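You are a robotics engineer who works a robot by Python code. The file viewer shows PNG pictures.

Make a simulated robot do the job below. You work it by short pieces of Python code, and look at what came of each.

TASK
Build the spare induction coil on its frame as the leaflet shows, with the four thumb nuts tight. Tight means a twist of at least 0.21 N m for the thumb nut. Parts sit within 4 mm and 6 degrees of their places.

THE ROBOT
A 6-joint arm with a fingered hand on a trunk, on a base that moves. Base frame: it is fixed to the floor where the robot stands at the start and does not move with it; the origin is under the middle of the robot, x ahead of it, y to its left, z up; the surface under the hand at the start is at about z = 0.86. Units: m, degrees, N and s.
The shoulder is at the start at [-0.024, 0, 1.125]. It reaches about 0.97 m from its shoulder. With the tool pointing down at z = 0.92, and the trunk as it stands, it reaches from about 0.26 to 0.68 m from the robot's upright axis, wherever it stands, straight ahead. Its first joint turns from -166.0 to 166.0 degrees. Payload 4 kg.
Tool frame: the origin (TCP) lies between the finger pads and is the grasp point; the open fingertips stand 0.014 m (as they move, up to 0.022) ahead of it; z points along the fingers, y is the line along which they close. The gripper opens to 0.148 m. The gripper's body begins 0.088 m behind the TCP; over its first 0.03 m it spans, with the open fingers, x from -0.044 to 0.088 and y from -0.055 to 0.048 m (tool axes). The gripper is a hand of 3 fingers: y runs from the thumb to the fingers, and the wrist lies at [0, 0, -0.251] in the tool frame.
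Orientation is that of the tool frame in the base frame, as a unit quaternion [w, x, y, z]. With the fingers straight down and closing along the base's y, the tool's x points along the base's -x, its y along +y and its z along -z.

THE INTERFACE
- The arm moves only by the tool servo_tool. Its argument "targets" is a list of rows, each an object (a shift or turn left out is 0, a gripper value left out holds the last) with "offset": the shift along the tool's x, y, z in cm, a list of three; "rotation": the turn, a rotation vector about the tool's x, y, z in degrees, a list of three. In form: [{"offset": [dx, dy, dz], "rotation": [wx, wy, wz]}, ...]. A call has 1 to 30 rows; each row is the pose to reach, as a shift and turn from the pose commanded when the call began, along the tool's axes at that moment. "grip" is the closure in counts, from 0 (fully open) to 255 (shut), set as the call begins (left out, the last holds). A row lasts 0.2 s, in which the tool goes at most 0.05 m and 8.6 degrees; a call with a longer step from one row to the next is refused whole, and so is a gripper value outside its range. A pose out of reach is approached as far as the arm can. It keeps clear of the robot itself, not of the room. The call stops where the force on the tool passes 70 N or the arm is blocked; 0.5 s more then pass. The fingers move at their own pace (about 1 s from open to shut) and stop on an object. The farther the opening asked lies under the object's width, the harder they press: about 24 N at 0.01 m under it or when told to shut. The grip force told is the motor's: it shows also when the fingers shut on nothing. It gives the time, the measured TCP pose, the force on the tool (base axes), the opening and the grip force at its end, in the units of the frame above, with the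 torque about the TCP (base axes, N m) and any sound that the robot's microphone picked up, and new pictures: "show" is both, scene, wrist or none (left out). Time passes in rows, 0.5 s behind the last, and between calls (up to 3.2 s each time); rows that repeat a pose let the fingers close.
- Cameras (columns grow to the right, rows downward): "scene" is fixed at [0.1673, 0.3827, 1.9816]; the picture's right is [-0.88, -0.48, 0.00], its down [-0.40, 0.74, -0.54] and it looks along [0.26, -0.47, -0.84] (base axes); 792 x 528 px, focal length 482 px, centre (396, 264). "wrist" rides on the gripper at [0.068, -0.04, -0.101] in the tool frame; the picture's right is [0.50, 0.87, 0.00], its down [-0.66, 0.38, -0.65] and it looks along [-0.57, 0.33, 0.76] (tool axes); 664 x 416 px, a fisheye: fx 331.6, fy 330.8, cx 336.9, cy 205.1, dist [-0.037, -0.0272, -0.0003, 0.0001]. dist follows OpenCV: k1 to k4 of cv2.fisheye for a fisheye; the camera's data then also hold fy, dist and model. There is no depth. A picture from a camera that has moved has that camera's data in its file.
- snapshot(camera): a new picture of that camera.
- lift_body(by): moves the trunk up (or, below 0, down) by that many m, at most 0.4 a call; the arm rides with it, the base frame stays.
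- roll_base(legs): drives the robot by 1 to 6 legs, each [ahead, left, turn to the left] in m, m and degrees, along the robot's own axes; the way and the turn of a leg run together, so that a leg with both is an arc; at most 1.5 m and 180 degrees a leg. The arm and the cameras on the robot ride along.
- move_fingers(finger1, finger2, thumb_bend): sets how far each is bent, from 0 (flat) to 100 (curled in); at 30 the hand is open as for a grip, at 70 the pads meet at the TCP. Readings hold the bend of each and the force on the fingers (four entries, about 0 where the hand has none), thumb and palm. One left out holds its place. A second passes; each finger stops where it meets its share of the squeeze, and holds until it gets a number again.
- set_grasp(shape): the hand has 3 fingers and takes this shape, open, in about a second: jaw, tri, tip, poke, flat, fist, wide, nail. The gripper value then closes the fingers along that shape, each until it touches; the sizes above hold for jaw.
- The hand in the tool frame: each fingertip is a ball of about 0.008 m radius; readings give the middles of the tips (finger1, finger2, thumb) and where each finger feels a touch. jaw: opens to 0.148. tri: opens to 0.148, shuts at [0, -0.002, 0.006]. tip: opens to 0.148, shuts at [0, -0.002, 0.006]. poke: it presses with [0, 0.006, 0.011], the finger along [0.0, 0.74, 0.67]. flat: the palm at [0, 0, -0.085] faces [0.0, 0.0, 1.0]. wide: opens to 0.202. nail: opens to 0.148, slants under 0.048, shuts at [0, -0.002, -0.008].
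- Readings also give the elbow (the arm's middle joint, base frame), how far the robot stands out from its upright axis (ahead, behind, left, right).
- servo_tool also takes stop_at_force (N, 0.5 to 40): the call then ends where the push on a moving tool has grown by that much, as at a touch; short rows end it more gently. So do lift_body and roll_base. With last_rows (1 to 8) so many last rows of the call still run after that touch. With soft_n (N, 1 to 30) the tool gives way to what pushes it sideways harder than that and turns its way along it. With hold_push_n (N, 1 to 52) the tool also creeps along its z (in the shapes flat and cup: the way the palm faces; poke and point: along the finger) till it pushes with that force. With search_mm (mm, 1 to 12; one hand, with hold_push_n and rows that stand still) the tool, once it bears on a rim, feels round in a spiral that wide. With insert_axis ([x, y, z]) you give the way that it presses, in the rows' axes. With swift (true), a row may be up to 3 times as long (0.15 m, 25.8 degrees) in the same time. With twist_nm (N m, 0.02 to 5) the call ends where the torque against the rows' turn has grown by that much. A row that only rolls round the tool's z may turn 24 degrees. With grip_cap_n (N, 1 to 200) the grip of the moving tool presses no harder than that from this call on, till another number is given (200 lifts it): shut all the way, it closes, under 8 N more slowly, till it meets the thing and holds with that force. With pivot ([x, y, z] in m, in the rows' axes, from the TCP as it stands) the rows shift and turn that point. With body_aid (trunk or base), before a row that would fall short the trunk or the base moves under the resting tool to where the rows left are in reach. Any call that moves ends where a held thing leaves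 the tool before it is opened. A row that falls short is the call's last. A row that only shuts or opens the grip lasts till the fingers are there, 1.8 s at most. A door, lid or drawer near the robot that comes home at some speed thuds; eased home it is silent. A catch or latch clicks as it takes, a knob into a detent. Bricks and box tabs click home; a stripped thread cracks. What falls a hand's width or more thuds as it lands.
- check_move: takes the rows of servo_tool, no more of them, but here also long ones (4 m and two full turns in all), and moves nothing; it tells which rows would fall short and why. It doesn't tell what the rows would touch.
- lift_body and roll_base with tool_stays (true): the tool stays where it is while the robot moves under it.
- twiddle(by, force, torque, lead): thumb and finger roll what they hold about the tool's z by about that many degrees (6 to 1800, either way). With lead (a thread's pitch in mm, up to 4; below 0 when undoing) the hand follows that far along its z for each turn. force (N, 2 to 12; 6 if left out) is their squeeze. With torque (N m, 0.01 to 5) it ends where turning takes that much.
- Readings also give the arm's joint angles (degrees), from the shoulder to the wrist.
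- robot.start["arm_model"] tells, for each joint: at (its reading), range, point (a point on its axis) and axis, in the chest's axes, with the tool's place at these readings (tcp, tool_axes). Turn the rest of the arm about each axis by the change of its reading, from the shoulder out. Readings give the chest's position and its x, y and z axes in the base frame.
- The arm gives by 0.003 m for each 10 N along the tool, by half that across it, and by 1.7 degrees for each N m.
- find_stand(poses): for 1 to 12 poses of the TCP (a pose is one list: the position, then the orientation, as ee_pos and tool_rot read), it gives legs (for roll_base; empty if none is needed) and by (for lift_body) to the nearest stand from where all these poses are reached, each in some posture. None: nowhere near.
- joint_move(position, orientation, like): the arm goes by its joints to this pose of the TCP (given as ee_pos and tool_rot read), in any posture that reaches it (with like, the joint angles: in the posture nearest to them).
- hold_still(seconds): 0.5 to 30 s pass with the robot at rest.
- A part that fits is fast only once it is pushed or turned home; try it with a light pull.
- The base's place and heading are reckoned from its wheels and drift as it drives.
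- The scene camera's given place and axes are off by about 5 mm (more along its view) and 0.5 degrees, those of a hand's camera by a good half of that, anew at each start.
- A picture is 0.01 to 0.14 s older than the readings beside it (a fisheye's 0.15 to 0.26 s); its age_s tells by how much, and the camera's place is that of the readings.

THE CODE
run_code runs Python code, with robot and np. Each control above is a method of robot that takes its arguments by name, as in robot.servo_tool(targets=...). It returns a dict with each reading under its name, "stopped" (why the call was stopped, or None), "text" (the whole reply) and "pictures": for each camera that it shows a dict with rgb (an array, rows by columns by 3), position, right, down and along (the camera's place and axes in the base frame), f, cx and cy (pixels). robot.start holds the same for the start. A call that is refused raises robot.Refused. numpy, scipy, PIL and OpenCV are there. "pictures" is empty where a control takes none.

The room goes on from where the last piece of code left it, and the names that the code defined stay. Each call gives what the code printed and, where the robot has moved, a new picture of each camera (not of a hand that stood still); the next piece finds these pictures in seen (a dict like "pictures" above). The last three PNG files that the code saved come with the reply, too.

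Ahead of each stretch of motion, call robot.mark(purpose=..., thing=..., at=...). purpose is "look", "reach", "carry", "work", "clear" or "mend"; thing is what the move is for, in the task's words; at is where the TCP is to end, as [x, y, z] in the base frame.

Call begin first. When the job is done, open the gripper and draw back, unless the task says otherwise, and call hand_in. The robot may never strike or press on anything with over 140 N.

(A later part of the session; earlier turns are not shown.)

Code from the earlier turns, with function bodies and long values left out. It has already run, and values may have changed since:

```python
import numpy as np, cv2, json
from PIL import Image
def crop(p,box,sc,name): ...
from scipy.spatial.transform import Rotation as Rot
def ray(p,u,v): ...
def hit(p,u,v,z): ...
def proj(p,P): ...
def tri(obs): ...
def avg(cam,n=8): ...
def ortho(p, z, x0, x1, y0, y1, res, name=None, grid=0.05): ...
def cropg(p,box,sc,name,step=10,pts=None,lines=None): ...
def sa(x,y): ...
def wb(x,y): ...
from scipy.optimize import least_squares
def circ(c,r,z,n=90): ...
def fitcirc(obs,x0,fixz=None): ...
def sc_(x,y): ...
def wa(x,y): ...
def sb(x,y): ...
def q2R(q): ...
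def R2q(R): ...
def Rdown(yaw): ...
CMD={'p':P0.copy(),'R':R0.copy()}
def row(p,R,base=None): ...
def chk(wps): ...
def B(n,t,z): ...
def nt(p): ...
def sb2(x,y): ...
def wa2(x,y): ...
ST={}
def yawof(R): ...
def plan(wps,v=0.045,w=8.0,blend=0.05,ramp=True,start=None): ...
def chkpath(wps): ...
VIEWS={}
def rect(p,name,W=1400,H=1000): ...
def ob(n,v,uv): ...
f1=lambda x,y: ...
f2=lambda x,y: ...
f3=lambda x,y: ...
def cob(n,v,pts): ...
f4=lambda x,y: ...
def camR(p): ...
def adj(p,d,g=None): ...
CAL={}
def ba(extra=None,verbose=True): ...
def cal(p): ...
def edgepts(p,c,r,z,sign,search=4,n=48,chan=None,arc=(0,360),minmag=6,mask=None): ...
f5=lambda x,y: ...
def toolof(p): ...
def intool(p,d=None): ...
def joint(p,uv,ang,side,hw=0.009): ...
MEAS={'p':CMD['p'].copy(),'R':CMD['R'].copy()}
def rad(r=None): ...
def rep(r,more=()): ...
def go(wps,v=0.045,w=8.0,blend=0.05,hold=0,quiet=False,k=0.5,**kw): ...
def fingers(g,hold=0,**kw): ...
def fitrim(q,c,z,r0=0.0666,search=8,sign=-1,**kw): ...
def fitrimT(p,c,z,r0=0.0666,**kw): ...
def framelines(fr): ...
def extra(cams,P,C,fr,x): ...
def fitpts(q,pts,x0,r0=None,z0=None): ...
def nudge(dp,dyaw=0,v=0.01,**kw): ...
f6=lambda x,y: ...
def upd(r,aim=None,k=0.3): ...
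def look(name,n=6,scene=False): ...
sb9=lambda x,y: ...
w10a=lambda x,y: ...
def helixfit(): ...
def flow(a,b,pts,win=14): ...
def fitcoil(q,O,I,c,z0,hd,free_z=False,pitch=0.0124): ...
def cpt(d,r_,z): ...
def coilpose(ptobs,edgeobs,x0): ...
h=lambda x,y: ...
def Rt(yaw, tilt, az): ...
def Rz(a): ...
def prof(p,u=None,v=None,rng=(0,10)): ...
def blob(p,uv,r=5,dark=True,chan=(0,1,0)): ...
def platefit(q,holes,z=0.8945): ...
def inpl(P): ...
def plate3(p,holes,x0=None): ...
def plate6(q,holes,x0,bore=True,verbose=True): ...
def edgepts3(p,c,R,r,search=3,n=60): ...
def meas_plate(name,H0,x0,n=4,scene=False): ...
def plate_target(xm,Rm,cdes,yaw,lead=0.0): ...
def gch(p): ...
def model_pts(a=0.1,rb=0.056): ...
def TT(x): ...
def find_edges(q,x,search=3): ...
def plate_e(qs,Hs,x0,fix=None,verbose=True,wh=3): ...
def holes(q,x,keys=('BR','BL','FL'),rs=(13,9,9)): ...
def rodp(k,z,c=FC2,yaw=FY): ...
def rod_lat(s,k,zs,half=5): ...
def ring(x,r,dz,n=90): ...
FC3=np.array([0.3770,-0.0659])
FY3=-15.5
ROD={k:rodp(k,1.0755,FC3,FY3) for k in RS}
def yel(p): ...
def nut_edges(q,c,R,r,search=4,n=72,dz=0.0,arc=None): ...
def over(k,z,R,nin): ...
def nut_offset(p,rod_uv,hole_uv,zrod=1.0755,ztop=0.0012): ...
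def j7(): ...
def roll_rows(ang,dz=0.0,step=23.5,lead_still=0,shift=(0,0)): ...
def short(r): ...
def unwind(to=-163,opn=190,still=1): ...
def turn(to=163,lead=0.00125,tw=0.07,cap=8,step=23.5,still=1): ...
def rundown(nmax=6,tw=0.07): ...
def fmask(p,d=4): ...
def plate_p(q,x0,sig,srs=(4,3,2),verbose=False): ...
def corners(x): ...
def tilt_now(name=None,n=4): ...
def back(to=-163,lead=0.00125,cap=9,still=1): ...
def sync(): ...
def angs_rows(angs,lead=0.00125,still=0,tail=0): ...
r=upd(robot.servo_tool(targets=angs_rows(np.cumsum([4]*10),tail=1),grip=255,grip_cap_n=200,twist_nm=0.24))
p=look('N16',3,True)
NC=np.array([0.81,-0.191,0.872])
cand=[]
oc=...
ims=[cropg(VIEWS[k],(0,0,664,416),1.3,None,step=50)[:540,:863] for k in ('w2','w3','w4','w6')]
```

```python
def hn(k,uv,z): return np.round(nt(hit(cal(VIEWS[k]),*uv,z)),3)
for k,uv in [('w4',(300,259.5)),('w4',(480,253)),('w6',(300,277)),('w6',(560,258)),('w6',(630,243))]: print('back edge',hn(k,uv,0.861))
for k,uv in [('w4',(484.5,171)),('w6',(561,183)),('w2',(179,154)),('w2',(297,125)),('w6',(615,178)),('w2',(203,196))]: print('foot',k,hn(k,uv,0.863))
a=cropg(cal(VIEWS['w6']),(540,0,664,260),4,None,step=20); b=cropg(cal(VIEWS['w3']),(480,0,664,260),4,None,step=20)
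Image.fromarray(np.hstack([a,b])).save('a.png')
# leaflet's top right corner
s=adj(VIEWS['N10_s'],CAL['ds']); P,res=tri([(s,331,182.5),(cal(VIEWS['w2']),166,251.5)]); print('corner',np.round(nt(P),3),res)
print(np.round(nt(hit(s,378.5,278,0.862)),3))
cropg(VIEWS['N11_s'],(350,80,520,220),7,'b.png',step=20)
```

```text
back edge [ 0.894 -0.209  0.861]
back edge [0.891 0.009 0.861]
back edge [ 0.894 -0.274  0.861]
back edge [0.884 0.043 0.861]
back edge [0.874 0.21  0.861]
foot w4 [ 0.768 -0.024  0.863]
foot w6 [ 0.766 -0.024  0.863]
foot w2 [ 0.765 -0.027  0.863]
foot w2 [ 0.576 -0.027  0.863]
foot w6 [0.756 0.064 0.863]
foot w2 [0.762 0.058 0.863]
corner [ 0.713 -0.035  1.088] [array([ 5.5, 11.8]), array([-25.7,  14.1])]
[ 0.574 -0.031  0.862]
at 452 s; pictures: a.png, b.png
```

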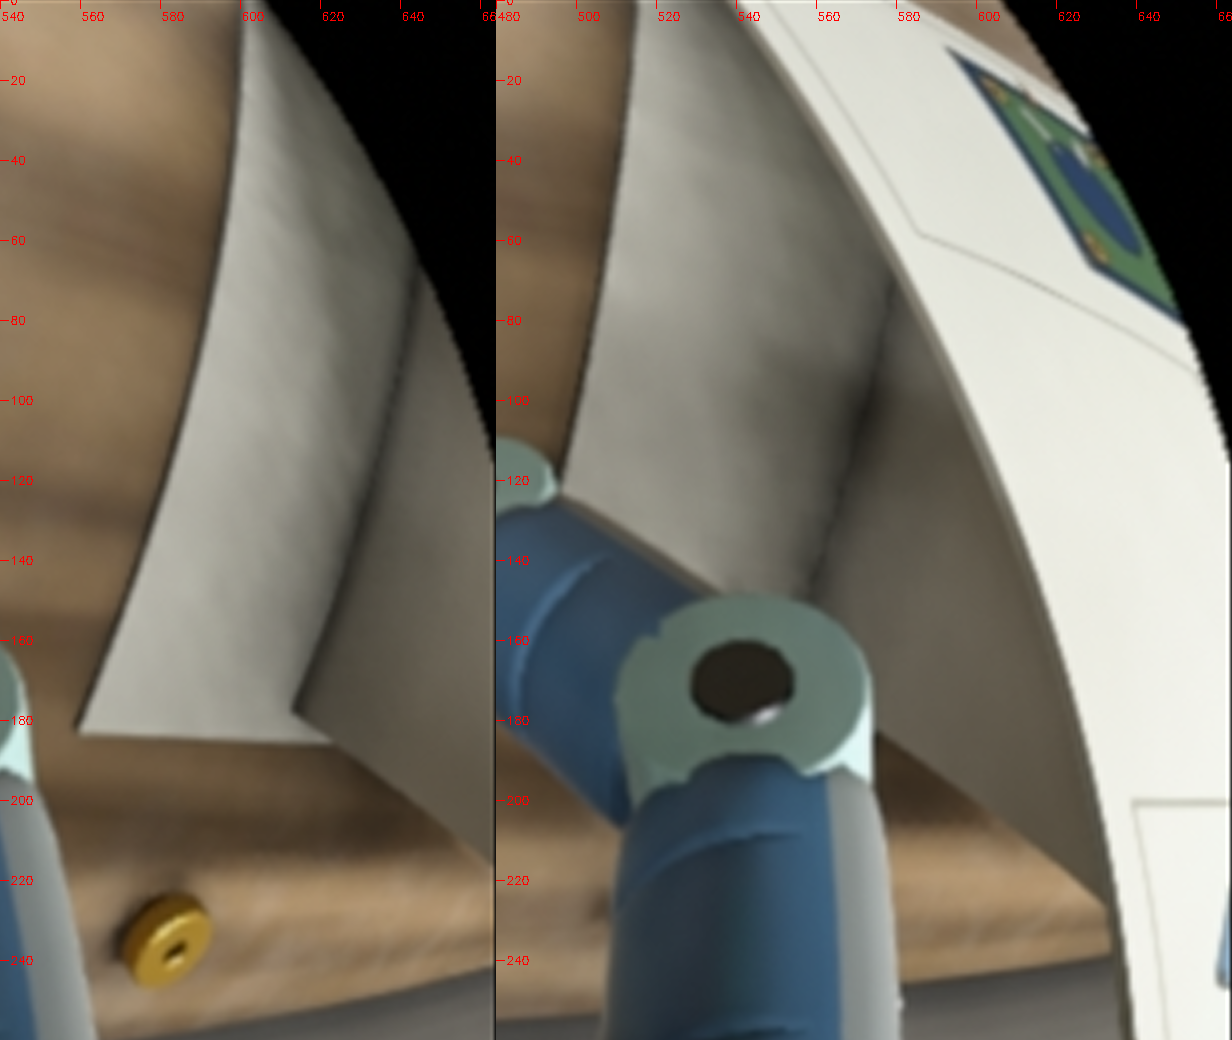

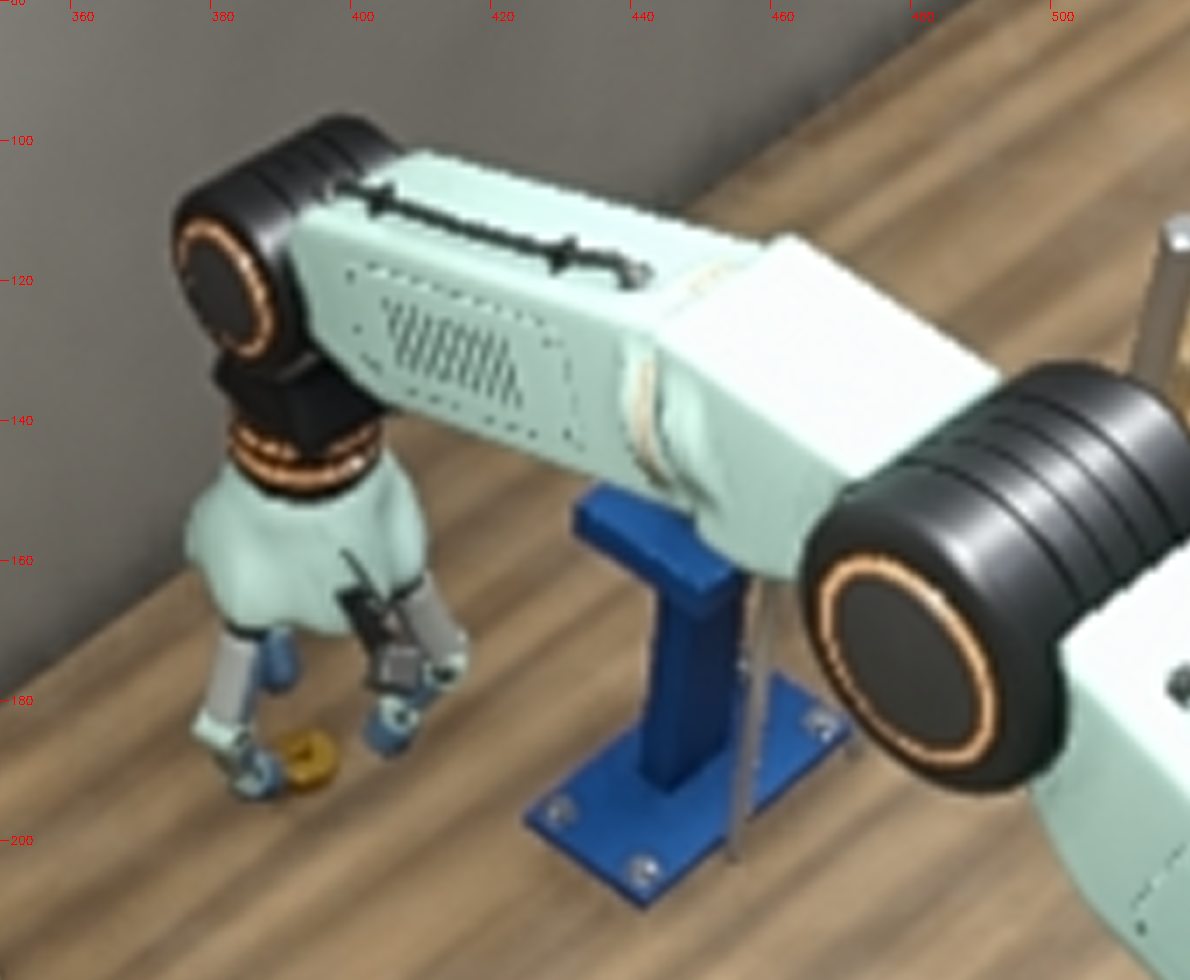

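```python
AM=robot.start['arm_model']
def fk(qd,st=None):
    st=st or ST; Cp=np.array(st['chest position']); CR=np.array(st['chest axes']).T
    R=np.eye(3); t=np.zeros(3); pts=[]
    for i in range(7):
        P=np.array(AM['point'][i]); pts.append(R@P+t); ax=np.array(AM['axis'][i])
        if np.linalg.norm(ax)>0:
            Ri=Rot.from_rotvec(ax/np.linalg.norm(ax)*np.radians(qd[i]-AM['at'][i])).as_matrix(); t=t+R@(P-Ri@P); R=R@Ri
    tcp=R@np.array(AM['tcp'])+t; TR=R@np.array(AM['tool_axes']).T
    return [Cp+CR@p_ for p_ in pts],Cp+CR@tcp,CR@TR
pts,tcp,TR=fk(ST['joint angles']); print(np.round(tcp,4),ST['ee_pos'],np.round(pts[3],3),ST['elbow'])
def ik(p,R,q0):
    idx=[0,1,3,4,5,6]
    def f(v):
        qd=np.zeros(7); qd[idx]=v; _,t,T=fk(qd); return np.r_[(t-p)*100,Rot.from_matrix(T.T@R).as_rotvec()*10]
    lo=np.array([AM['range'][i][0] for i in idx]); hi=np.array([AM['range'][i][1] for i in idx])
    o=least_squares(f,np.clip(np.array(q0)[idx],lo+1,hi-1),bounds=(lo,hi)); qd=np.zeros(7); qd[idx]=o.x; return qd,np.linalg.norm(o.fun)
# obstacle point clouds
LP=np.array([B(0.570+0.147*u,t,0.86+0.268*u) for u in np.linspace(0,1,32) for t in np.arange(-0.032,0.2,0.01)])
FIN=np.array([B(n,0.06,z) for z in np.arange(0.86,1.07,0.008) for n in np.arange(0.57+0.147*(z-0.86)/0.268,0.76-0.075*(z-0.86)/0.21,0.008)])
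FOOT=np.array([B(n,t,0.865) for n in np.arange(0.57,0.771,0.01) for t in np.arange(-0.028,0.2,0.01)])
from scipy.spatial import cKDTree
KD=cKDTree(np.vstack([LP,FIN,FOOT]))
def spheres(qd,p,R,rs=(0.031,0.031,0.035)):
    pts,_,_=fk(qd); S=[]
    for u in np.linspace(0,1,10): S.append((pts[4]+u*(pts[5]-pts[4]),0.046,'fore'))
    S.append((pts[5],0.055,'wrist')); S.append((pts[3],0.075,'elbow'))
    for z in (-0.21,-0.17): S.append((p+R@[0,0,z],0.035,'neck'))
    for z in (-0.125,-0.105): S.append((p+R@[0,0,z],0.054,'palm'))
    S.append((p+R@[0.075,-0.044,-0.11],0.024,'cam'))
    for a,r_ in zip((30,150,270),rs):
        d=np.array([np.cos(np.radians(a)),np.sin(np.radians(a)),0])
        for rr,z in ((0.05,-0.065),(0.04+0.65*r_,-0.038),(r_+0.015,-0.012)): S.append((p+R@(rr*d+[0,0,z]),0.013,'fing'))
    return S
def clear(qd,p,R,**k):
    out={}
    for c,r_,tag in spheres(qd,p,R,**k):
        for nm,dv in (('leaf',KD.query(c)[0]-r_),('wall',0.893-nt(c)[0]-r_)):
            if dv<out.get(nm,(9,))[0]: out[nm]=(round(float(dv),3),tag)
    return out
NC=np.array([0.811,-0.1877,0.8775])
def poseC(th,al,pair,c=None):
    az=al-16  # base heading of the lean
    far={'12':90,'2T':-30,'1T':-150}[pair]   # heading of the idle finger relative to tool yaw
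    R=Rt(az-far,th,az); a={'12':90,'2T':210,'1T':-30}[pair]
    m=np.array([0.0125*np.cos(np.radians(a)),0.0125*np.sin(np.radians(a)),0.006])
    c=NC-[0,0,0.004] if c is None else c
    return c-R@m,R
for pair in ('12','2T'):
    for th in (30,35,40,45):
        for al in (45,55,65,75):
            p_,R_=poseC(th,al,pair); qd,e=ik(p_,R_,[-5,70,0,30,-30,50,0])
            if e<0.05: print(pair,th,al,np.round(qd).astype(int),clear(qd,p_,R_))
```

```text
[ 0.479  -0.0089  1.0785] [0.4792, -0.0089, 1.0787] [ 0.192 -0.166  1.443] [0.1933, -0.1653, 1.4424]
12 30 45 [  0  66   0  39  21  43 138] {'leaf': (-0.025, 'fore'), 'wall': (-0.009, 'cam')}
12 30 55 [  2  70   0  29  25  52 128] {'leaf': (-0.012, 'fore'), 'wall': (-0.019, 'cam')}
12 35 45 [   1   62    0   48 -149  -35  -51] {'leaf': (-0.017, 'fore'), 'wall': (-0.001, 'cam')}
12 35 55 [  3  66   0  40  34  44 118] {'leaf': (0.002, 'fore'), 'wall': (-0.012, 'cam')}
12 35 65 [  4  73   0  25  34  56 112] {'leaf': (0.011, 'fing'), 'wall': (-0.022, 'cam')}
12 40 45 [   2   60    0   55 -136  -28  -65] {'leaf': (-0.01, 'wrist'), 'wall': (0.007, 'cam')}
12 40 65 [  5  69   0  35  43  50 103] {'leaf': (0.01, 'fing'), 'wall': (-0.017, 'cam')}
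12 45 45 [   3   59    0   61 -118  -25  -83] {'leaf': (-0.002, 'wrist'), 'wall': (0.014, 'cam')}
12 45 55 [ 5 62  0 53 58 36 94] {'leaf': (0.009, 'fing'), 'wall': (0.0, 'cam')}
12 45 65 [ 6 68  0 41 53 48 93] {'leaf': (0.009, 'fing'), 'wall': (-0.012, 'cam')}
2T 30 45 [ 0 66  0 39 21 43 18] {'leaf': (-0.025, 'fore'), 'wall': (0.019, 'fing')}
2T 30 55 [ 2 70  0 29 25 52  8] {'leaf': (-0.012, 'fore'), 'wall': (0.025, 'fing')}
2T 35 45 [ 1 62  0 48 31 35  9] {'leaf': (-0.017, 'fore'), 'wall': (0.022, 'fing')}
2T 35 55 [ 3 66  0 40 34 44 -2] {'leaf': (0.002, 'fore'), 'wall': (0.027, 'fing')}
2T 35 65 [ 4 73  0 25 34 56 -8] {'leaf': (0.008, 'fing'), 'wall': (0.018, 'fing')}
2T 40 45 [ 2 60  0 55 44 28 -5] {'leaf': (-0.01, 'wrist'), 'wall': (0.025, 'fing')}
2T 40 55 [  4  63   0  48  45  39 -13] {'leaf': (0.007, 'fing'), 'wall': (0.027, 'fing')}
2T 40 65 [  5  69   0  35  43  50 -17] {'leaf': (0.006, 'fing'), 'wall': (0.019, 'fing')}
2T 45 45 [  3  59   0  61  62  25 -23] {'leaf': (-0.002, 'wrist'), 'wall': (0.028, 'fing')}
2T 45 55 [  5  62   0  53  58  36 -26] {'leaf': (0.005, 'fing'), 'wall': (0.028, 'fing')}
2T 45 65 [  6  68   0  41  53  48 -27] {'leaf': (0.005, 'fing'), 'wall': (0.02, 'fing')}
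at 452 s; pictures: none, as the robot has not moved
```

```python
STAND=np.array([B(n,t,z) for n in np.arange(0.57,0.671,0.02) for t in np.arange(-0.47,-0.319,0.015) for z in np.arange(0.86,1.091,0.02)])
ASM=np.array([np.r_[FC3+Rz(FY3)[:2,:2]@[a,b],z] for a in np.arange(-0.1,0.101,0.02) for b in np.arange(-0.1,0.101,0.02) for z in (0.9,0.95,1.0,1.04,1.062)]+[ROD[k]+[0,0,0.005] for k in ROD])
KS=cKDTree(STAND); KA=cKDTree(ASM)
def clear2(qd,p,R,**k):
    out={}
    for c,r_,tag in spheres(qd,p,R,**k):
        for nm,dv in (('leaf',KD.query(c)[0]-r_),('wall',0.893-nt(c)[0]-r_),('stand',KS.query(c)[0]-r_),('asm',KA.query(c)[0]-r_),('bench',c[2]-r_-0.861)):
            out[nm,tag]=min(out.get((nm,tag),9),round(float(dv),3))
    return out
def pathclear(poses,q0,lim=0.04,**k):
    worst={}; qd=np.array(q0,float); qs=[]
    for i,(p_,R_) in enumerate(poses):
        qd,e=ik(p_,R_,qd); qs.append(qd)
        if e>0.05: print('ik miss',i,round(e,2))
        for key,v in clear2(qd,p_,R_,**k).items():
            if v<worst.get(key,(9,))[0]: worst[key]=(v,i)
    print({k_:v for k_,v in worst.items() if v[0]<lim},len(poses)); return np.array(qs)
for th,al in ((38,66),(40,62),(40,66),(42,66),(40,70),(44,64)):
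    p_,R_=poseC(th,al,'2T'); qd,e=ik(p_,R_,[5,69,0,35,43,50,-17]); print(th,al,round(e,3),np.round(qd).astype(int),{k:v for k,v in clear2(qd,p_,R_).items() if v<0.04})
pC,RC=poseC(41,65,'2T'); zc=RC[:,2]; print(np.round(pC,4),yawof(RC))
y0=yawof(CMD['R']); print(y0)
WPC=[(CMD['p']+[0,0,0.045],CMD['R']),(B(0.53,-0.08,1.13),Rt(100,10,40)),(B(0.69,-0.15,1.06),Rt(79,28,49)),(pC-0.12*zc+[0,0,0.0],RC),(pC-0.04*zc+[0,0,0.004],RC)]
ps=plan(WPC,v=0.04,w=8); qs=pathclear(ps,ST['joint angles']); print(np.round(qs[::3]).astype(int)); print(chkpath(ps))
```

```text
38 66 0.0 [  5  71   0  30  39  54 -14] {('leaf', 'fore'): 0.026, ('leaf', 'wrist'): 0.037, ('wall', 'palm'): 0.032, ('leaf', 'cam'): 0.018, ('leaf', 'fing'): 0.007, ('wall', 'fing'): 0.018, ('bench', 'fing'): 0.006}
40 62 0.0 [  5  67   0  40  44  47 -16] {('leaf', 'fore'): 0.026, ('leaf', 'wrist'): 0.032, ('wall', 'palm'): 0.037, ('leaf', 'cam'): 0.015, ('leaf', 'fing'): 0.007, ('wall', 'fing'): 0.022, ('bench', 'fing'): 0.005}
40 66 0.0 [  5  70   0  33  43  52 -17] {('leaf', 'fore'): 0.032, ('wall', 'palm'): 0.033, ('leaf', 'cam'): 0.017, ('leaf', 'fing'): 0.006, ('wall', 'fing'): 0.018, ('bench', 'fing'): 0.005}
42 66 0.0 [  6  69   0  36  47  50 -21] {('leaf', 'fore'): 0.038, ('wall', 'palm'): 0.034, ('leaf', 'cam'): 0.017, ('leaf', 'fing'): 0.006, ('wall', 'fing'): 0.018, ('bench', 'fing'): 0.005}
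40 70 0.0 [  6  75   0  23  41  59 -17] {('leaf', 'fore'): 0.038, ('wall', 'palm'): 0.029, ('leaf', 'cam'): 0.02, ('leaf', 'fing'): 0.007, ('wall', 'fing'): 0.014, ('bench', 'fing'): 0.005}
44 64 0.0 [  6  67   0  42  52  47 -25] {('wall', 'palm'): 0.038, ('leaf', 'cam'): 0.015, ('leaf', 'fing'): 0.005, ('wall', 'fing'): 0.021, ('bench', 'fing'): 0.004}
[ 0.8146 -0.1836  0.8862] 86.41586603328261
118.25216010277147
{('leaf', 'cam'): (-0.016, 15), ('leaf', 'fing'): (0.035, 18), ('wall', 'fing'): (0.03, 18), ('asm', 'fing'): (0.039, 0), ('bench', 'fing'): (0.039, 18)} 19
[[-28  19   0  87  -4  68   1]
 [-16  10   0  95   0  64  -4]
 [  1   6   0 100   8  58 -14]
 [ 14  19   0  91  26  55 -24]
 [ 17  33   0  78  39  54 -27]
 [ 12  48   0  63  48  51 -28]
 [  7  61   0  47  47  49 -23]]
every row is in reach
at 452 s; pictures: scene, wrist
```

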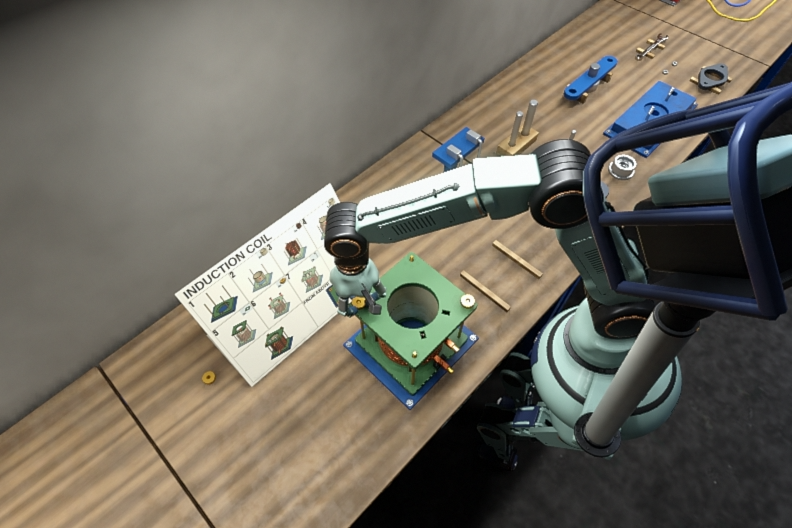

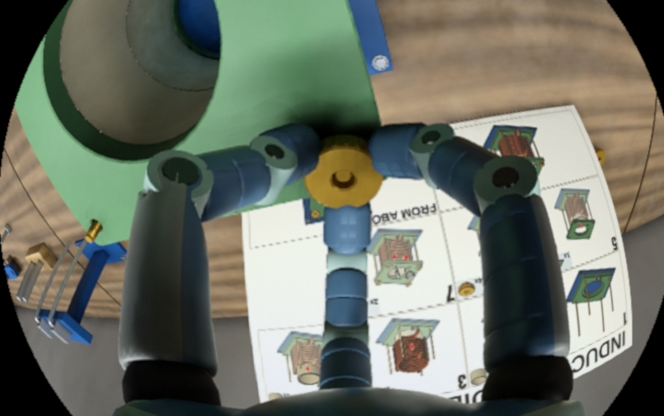

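```python
def dB(n,t,z): return B(n,t,z)-B(0,0,0)
print(np.round(nt(pC),4))
WPC=[(CMD['p']+[0,0,0.045],CMD['R']),(B(0.54,-0.09,1.13),Rt(105,8,30)),(B(0.72,-0.17,1.02),Rt(79,26,49)),(pC+dB(-0.012,-0.13,0.045),RC),(pC+dB(-0.004,-0.03,0.026),RC)]
ps=plan(WPC,v=0.04,w=8); qs=pathclear(ps,ST['joint angles'],lim=0.05); print(np.round(qs[::3]).astype(int)); print(chkpath(ps))
```

```text
[0.8336 0.0481 0.8862]
{('wall', 'palm'): (0.039, 20), ('leaf', 'cam'): (0.04, 20), ('leaf', 'fing'): (0.028, 20), ('wall', 'fing'): (0.023, 20), ('asm', 'fing'): (0.038, 0), ('bench', 'fing'): (0.031, 20)} 21
[[-28  19   0  87  -4  68   1]
 [-17  11   0  93  -2  65  -5]
 [ -2   7   0  99   4  60 -16]
 [ 11  17   0  92  17  56 -24]
 [ 19  32   0  79  31  56 -26]
 [ 18  48   0  64  43  54 -31]
 [ 12  60   0  49  49  52 -28]]
every row is in reach
at 452 s; pictures: scene, wrist
```

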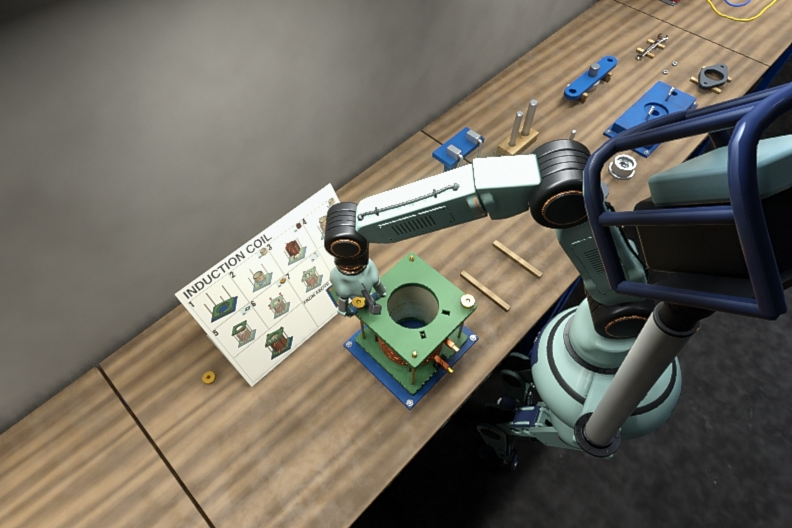

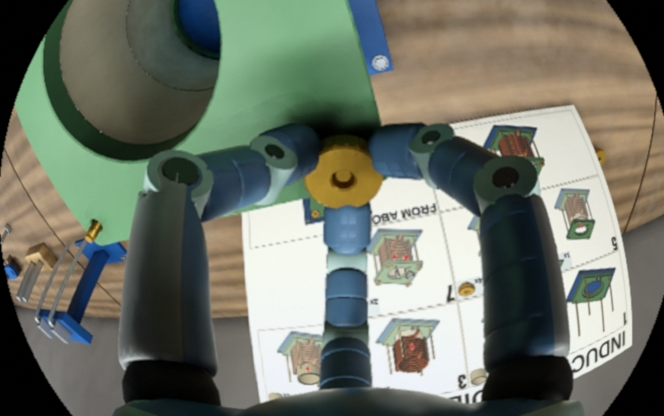

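```python
robot.mark(purpose='clear',thing='thumb nut',at=(CMD['p']+[0,0,0.045]).round(4).tolist())
r=fingers(175)
robot.mark(purpose='reach',thing='thumb nut',at=pC.round(4).tolist())
WPC[0]=(CMD['p']+[0,0,0.045],CMD['R'])
r=go(WPC,v=0.032,w=7,hold=2,k=1)
p=look('N17',4,True); q=cal(p)
u=proj(q,NC); cropg(q,(u[0]-50,u[1]-50,u[0]+50,u[1]+50),9,'a.png',step=10,pts=[NC+[0.015*np.cos(a),0.015*np.sin(a),0] for a in np.linspace(0,6.28,40)]+[NC])
```

```text
t=453.0 stop: None read [0.4781, -0.0091, 1.0786] cam [ 0.4788 -0.0092  1.0785] yaw 117.73 z [-0.005  -0.0039 -1.    ] F [0.2, 0.4, -0.2] T [-0.01, 0.03, 0.05] w 0.0461 ff 0.0 fingers [0.0, 0.0, 0.1, 0.0, 0.1, 0.1] rad [0.0324 0.0314 0.0316] q [-27.7, 19.7, 0.0, 89.0, -4.0, 64.9, 1.5]
   mean force : [0.88, 0.72, -0.3]
t=458.5 stop: None read [0.801, -0.2155, 0.9147] cam [ 0.8013 -0.2152  0.9145] yaw 86.18 z [ 0.4371  0.4895 -0.7545] F [0.7, -0.9, -0.8] T [-0.02, 0.0, -0.02] w 0.0461 ff 0.1 fingers [0.0, 0.0, 0.1, 0.0, 0.1, 0.1] rad [0.0313 0.0314 0.0316] q [8.0, 62.7, 0.0, 45.1, 47.2, 49.6, -23.3]
   mean force : [0.05, 0.63, -0.14]
at 459 s; pictures: scene, wrist, a.png
```

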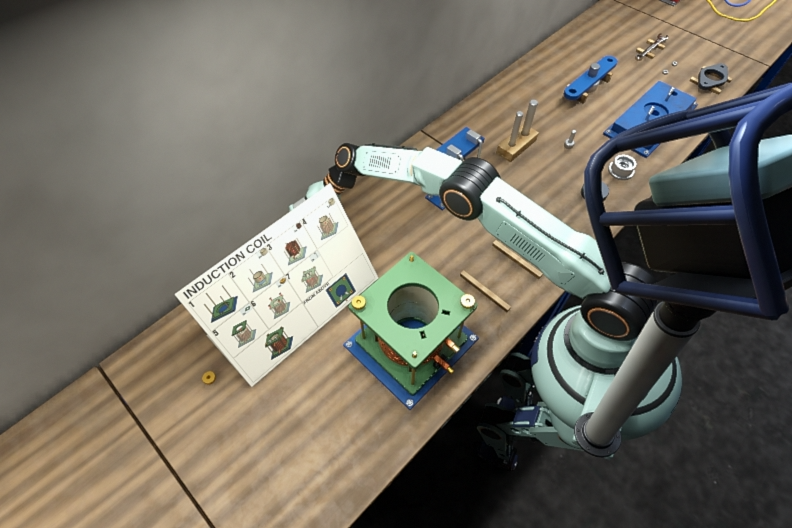

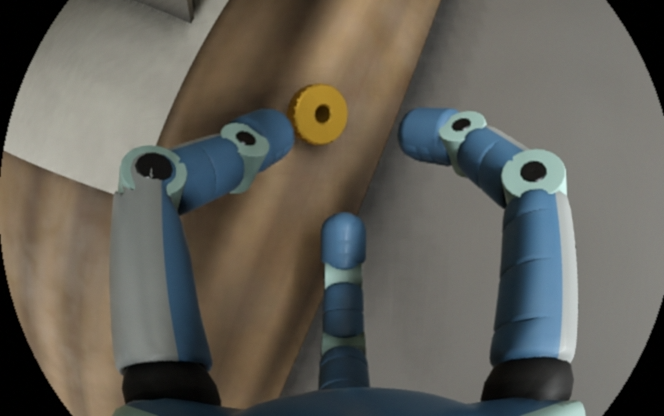

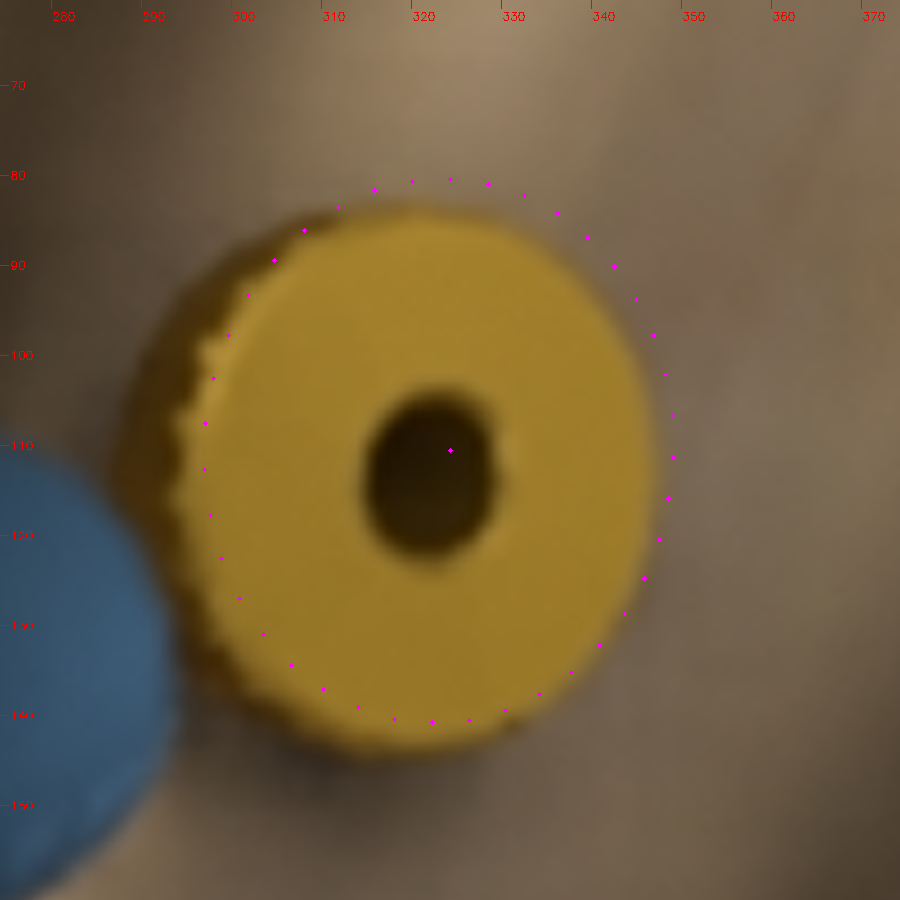

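```python
NC2=hit(q,322.5,113.5,0.8775); print(np.round(NC2,4))
pC,RC=poseC(41,65,'2T',NC2-[0,0,0.0037]); print(np.round(pC,4))
r=go([(pC-0.016*RC[:,2]+[0,0,0.003],RC),(pC,RC)],v=0.008,blend=0.008,k=1,stop_at_force=5,hold=2)
p=look('N18',3); q=cal(p); print('nut',np.round(hit(q,*blob(q,proj(q,NC2),r=16,chan=(1,0,0)),0.8775),4),'tips',np.round(p['tp']+p['tips']@p['tR'].T,4),'mid',np.round(p['tp']+p['tips'][1:].mean(0)@p['tR'].T,4))
```

```text
[ 0.8103 -0.1893  0.8775]
[ 0.8139 -0.1852  0.8865]
t=460.9 stop: None read [0.8122, -0.186, 0.8858] cam [ 0.8126 -0.186   0.8853] yaw 86.05 z [ 0.433   0.4961 -0.7526] F [0.1, -0.7, 0.4] T [-0.04, 0.02, -0.04] w 0.0461 ff 0.1 fingers [0.0, 0.0, 0.0, 0.0, 0.1, 0.0] rad [0.0313 0.0314 0.0316] q [5.6, 68.3, 0.0, 38.2, 46.0, 49.2, -19.9]
   mean force : [0.26, 0.22, 0.0]
nut [ 0.8081 -0.19    0.8775] tips [[ 0.8305 -0.1651  0.9014]
 [ 0.8285 -0.2095  0.8706]
 [ 0.7867 -0.1736  0.871 ]] mid [ 0.8076 -0.1916  0.8708]
at 461 s; pictures: scene, wrist
```

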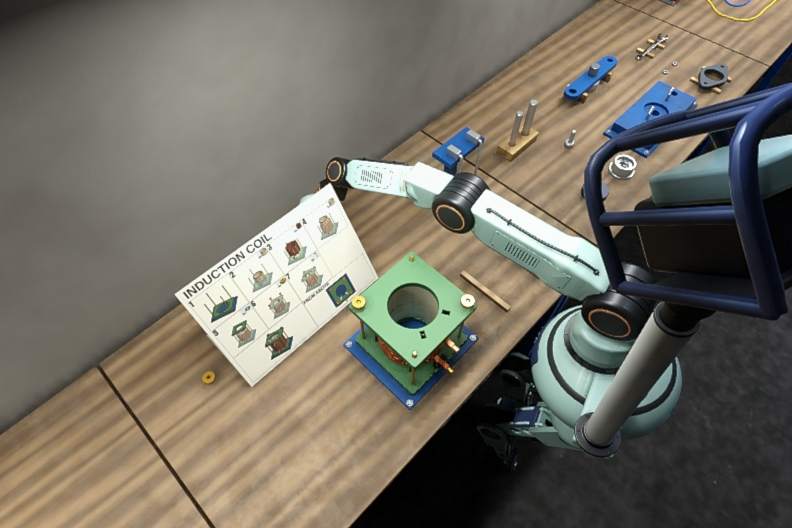

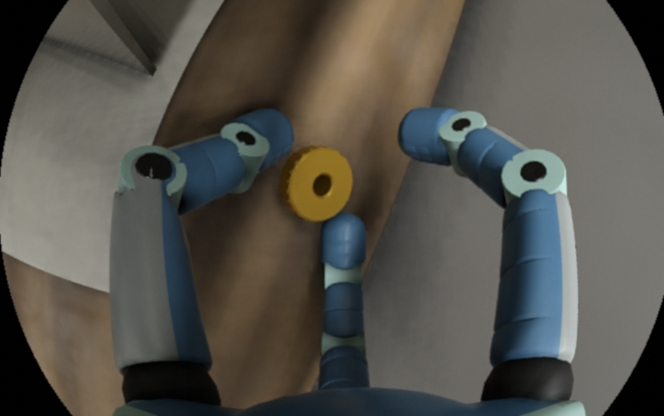

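```python
A0=(CMD['p'].copy(),CMD['R'].copy())
r=upd(robot.move_fingers(finger2=67,thumb_bend=67),A0,0); rep(r); print(r['fingertips'],r['bend'])
p=look('N19',3); q=cal(p)
print('tips',np.round(p['tp']+p['tips']@p['tR'].T,4),[None if t is None else np.round(p['tp']+p['tR']@t,4) for t in r.get('touch',[])])
cropg(q,(250,100,400,270),6,'a.png',step=10,pts=[NC2+[0.015*np.cos(a),0.015*np.sin(a),0] for a in np.linspace(0,6.28,40)]+[NC2])
```

```text
t=462.2 stop: None read [0.8122, -0.1864, 0.8856] cam [ 0.8127 -0.1863  0.8855] yaw 86.08 z [ 0.4342  0.4951 -0.7525] F [0.0, -0.5, 0.3] T [-0.01, -0.02, 0.0] w 0.0208 ff 9.4 fingers [0.1, 9.8, 0.0, 0.0, 8.4, 0.0] rad [0.0313 0.0329 0.007 ] q [5.6, 68.2, 0.0, 38.3, 46.1, 49.1, -20.0]
   mean force : [-0.08, -0.12, 0.05]
   touch : [None, [-0.0223, 0.0179, 0.0117], [-0.0055, -0.0036, 0.0034]]
[[0.0273, 0.0153, 0.006], [-0.0253, 0.0211, 0.0121], [-0.0005, -0.007, 0.0001]] [57.0, 55.0, 67.0]
tips [[ 0.8306 -0.1654  0.9016]
 [ 0.8355 -0.2071  0.8689]
 [ 0.8064 -0.1846  0.8829]] [None, array([ 0.8326, -0.2039,  0.8698]), array([ 0.8106, -0.1881,  0.8786])]
at 462 s; pictures: scene, wrist, a.png
```

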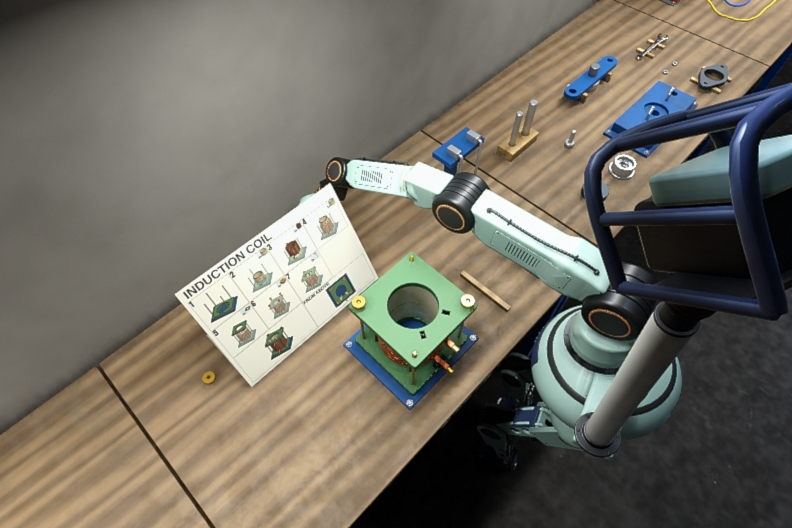

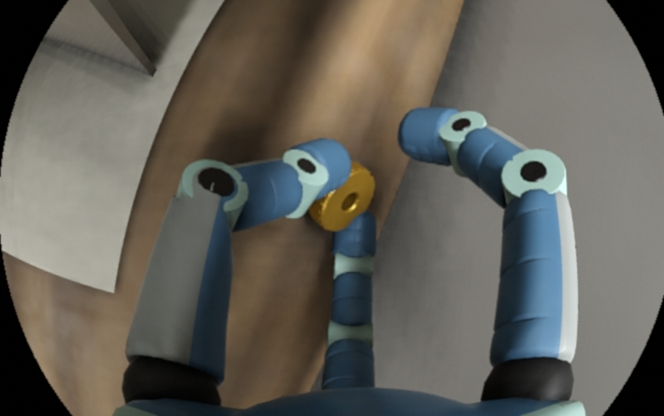

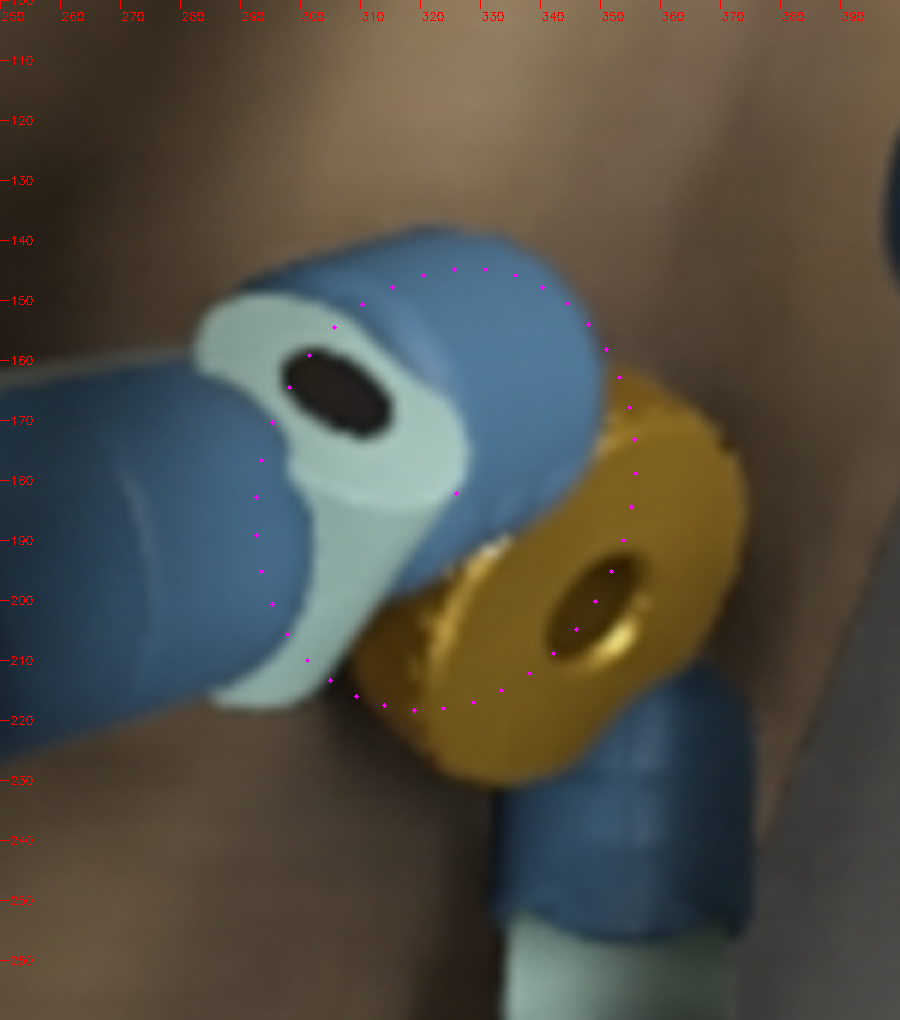

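```python
robot.mark(purpose='carry',thing='thumb nut',at=[0.435,-0.167,1.095])
r=go([(CMD['p']+dB(-0.004,-0.012,0.018),CMD['R'])],v=0.006,hold=2,k=1); print(r['fingertips'])
p=look('N20',6); q=cal(p)
cropg(q,(290,130,400,260),9,'a.png',step=10)
```

```text
t=463.6 stop: None read [0.8056, -0.1963, 0.9042] cam [ 0.8063 -0.1955  0.904 ] yaw 86.02 z [ 0.4339  0.4949 -0.7529] F [0.1, 0.4, -1.0] T [0.02, 0.0, 0.02] w 0.0218 ff 9.5 fingers [0.0, 9.4, 0.0, 0.1, 9.0, 0.0] rad [0.0313 0.0318 0.0078] q [6.5, 64.9, 0.0, 42.2, 46.7, 49.4, -21.3]
   mean force : [-0.08, 0.32, -0.55]
   touch : [None, [-0.0218, 0.0161, 0.01], [-0.0037, -0.0057, 0.0021]]
[[0.0273, 0.0153, 0.006], [-0.0257, 0.0187, 0.0111], [0.0008, -0.0078, 0.0008]]
at 464 s; pictures: scene, wrist, a.png
```

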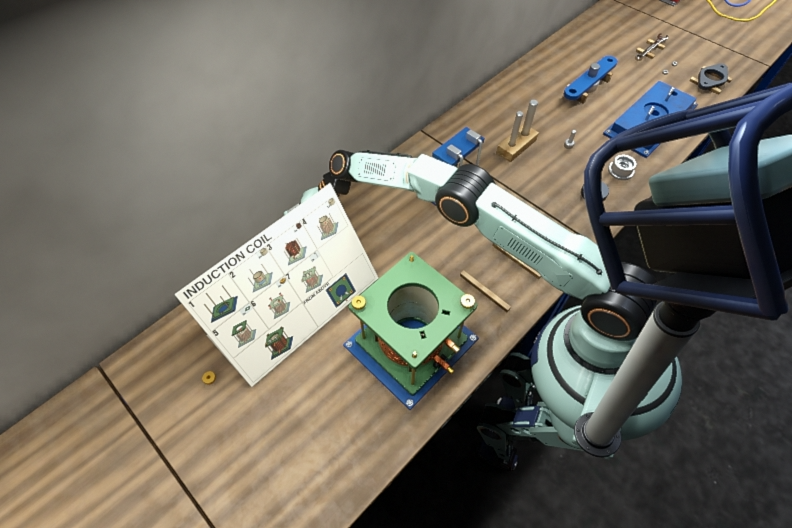

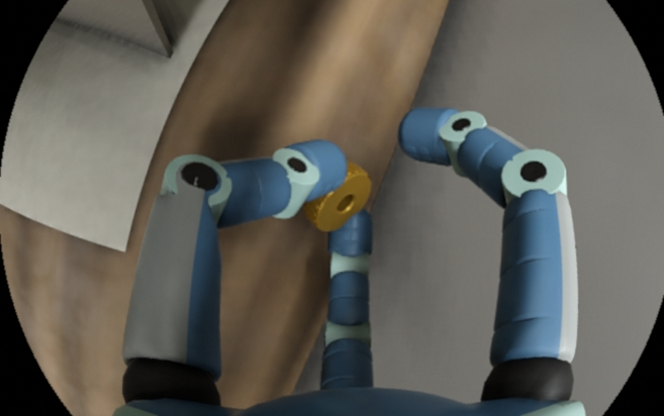

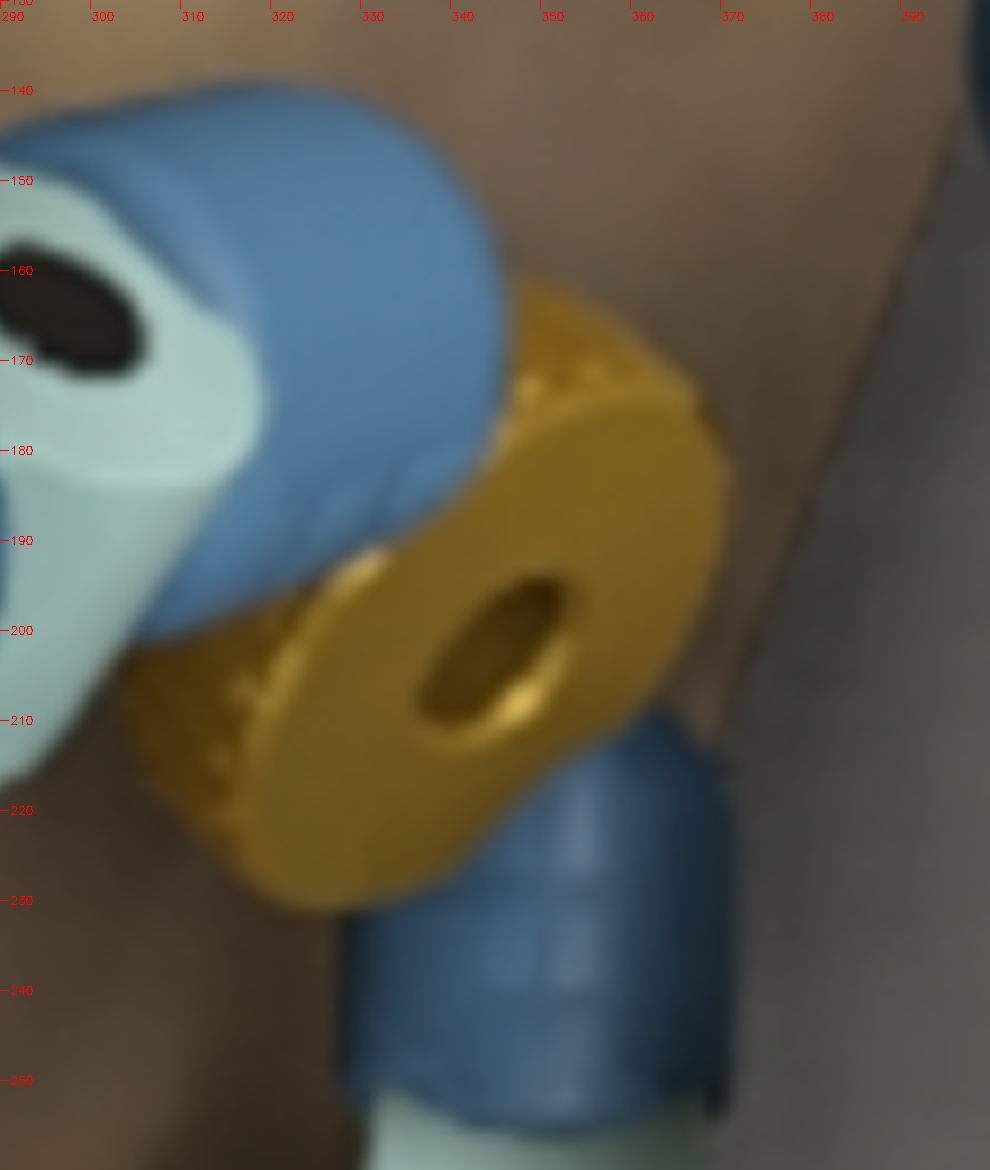

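```python
def fit_nut(qt,pts,hole,c0,n0,r0=0.0147,mid=None):
    def nrm(x):
        n=np.array(n0)+x[3]*e1+x[4]*e2; return n/np.linalg.norm(n)
    n0=np.array(n0)/np.linalg.norm(n0); e1=np.cross(n0,[0,1,0]); e1/=np.linalg.norm(e1); e2=np.cross(n0,e1)
    def f(x):
        n=nrm(x); c=x[:3]; a=np.cross(n,e1); a/=np.linalg.norm(a); b=np.cross(n,a); th=np.linspace(0,2*np.pi,1440)
        U=proj(qt,c+r0*(np.cos(th)[:,None]*a+np.sin(th)[:,None]*b)); res=[]
        for pt in pts:
            d=U-pt; i=np.hypot(*d.T).argmin(); t=U[(i+1)%1440]-U[i-1]; t/=np.linalg.norm(t); res.append(d[i,0]*t[1]-d[i,1]*t[0])
        res+=list(proj(qt,c)-hole)
        if mid is not None: res+=list((c-0.004*n-mid)/0.002)
        return res
    o=least_squares(f,np.r_[c0,0,0],x_scale=[.001,.001,.001,.1,.1],diff_step=None); return o.x[:3],nrm(o.x),np.round(o.fun,1)
qt=intool(p); pts=np.array([(360,174),(366,176),(370.3,183),(370,191),(367,200),(363,207),(340,226),(332,230),(325,231),(319,227),(316.5,220),(318,212),(322,204),(328,196),(352,175.5)],float)
n0=p['tR'].T@np.array([0.25,-0.2,1]); mid=np.array([-0.0128,0.0052,0.006])
cN,nN,res=fit_nut(qt,pts,np.array([345.5,203]),mid+0.004*n0,n0,mid=mid); print(np.round(cN,4),np.round(nN,3),res)
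print('world axis',np.round(p['tR']@nN,3),'angle to tool -z',np.degrees(np.arccos(-nN[2])))
tb=[np.array(t) for t in r['touch'][1:]]; print([ (round(float((t-cN)@nN),4), round(float(np.linalg.norm((t-cN)-((t-cN)@nN)*nN)),4)) for t in tb+list(p['tips'])])
```

```text
[-0.0125  0.0082  0.0028] [ 0.207  0.611 -0.764] [ 0.2 -0.6 -0.6 -0.1  0.4  0.7 -0.8 -0.   0.5 -0.2  0.3  0.2 -0.2 -0.7
  0.5 -0.4  0.5 -0.3  0.3 -0.1]
world axis [ 0.229 -0.386  0.893] angle to tool -z 40.14572324344059
[(-0.0026, 0.0139), (-0.0061, 0.0153), (0.0102, 0.0393), (-0.0026, 0.0186), (-0.0055, 0.0202)]
at 464 s; pictures: none, as the robot has not moved
```

```python
def upright(R,n):
    w=R@n; ax=np.cross(w,[0,0,1.]); return Rot.from_rotvec(ax/np.linalg.norm(ax)*np.arccos(w[2])).as_matrix()@R
RF=upright(MEAS['R'],nN); print(np.round(RF[:,2],3))
RF=Rz(-20)@RF
ROD['BR']=np.array([0.4352,-0.1678,1.0755])
pf=ROD['BR']+[0,0,0.0165+0.014]-RF@cN
WP=[(pC+dB(-0.014,-0.13,0.05),RC),(B(0.70,-0.17,1.04),RC),(pf+dB(0.05,-0.035,0.03),RF),(pf,RF)]
ps=plan(WP,v=0.03,w=7); qs=pathclear(ps,ST['joint angles'],lim=0.04,rs=(0.031,0.03,0.008)); print(np.round(qs[::3]).astype(int)); c=chkpath(ps); print(c)
qd,e=ik(pf-[0,0,0.023],RF,qs[-1]); print({k:v for k,v in clear2(qd,pf-[0,0,0.023],RF,rs=(0.031,0.03,0.008)).items() if v<0.04})
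```

```text
[ 0.618  0.185 -0.764]
{('leaf', 'cam'): (0.037, 0), ('wall', 'fing'): (0.026, 0), ('asm', 'fing'): (0.022, 20), ('bench', 'fing'): (0.028, 0)} 22
[[  8  64   0  45  48  49 -23]
 [ 14  58   0  53  50  53 -31]
 [ 19  46   0  69  53  53 -39]
 [ 24  34   0  84  54  55 -45]
 [ 21  18   0 104  56  42 -47]
 [ 10   1   0 121  49  22 -33]
 [-10 -11   0 131 -35  15  62]
 [-22 -12   0 138 -63  21  98]]
every row is in reach
{('asm', 'fing'): 0.007}
at 464 s; pictures: scene, wrist
```

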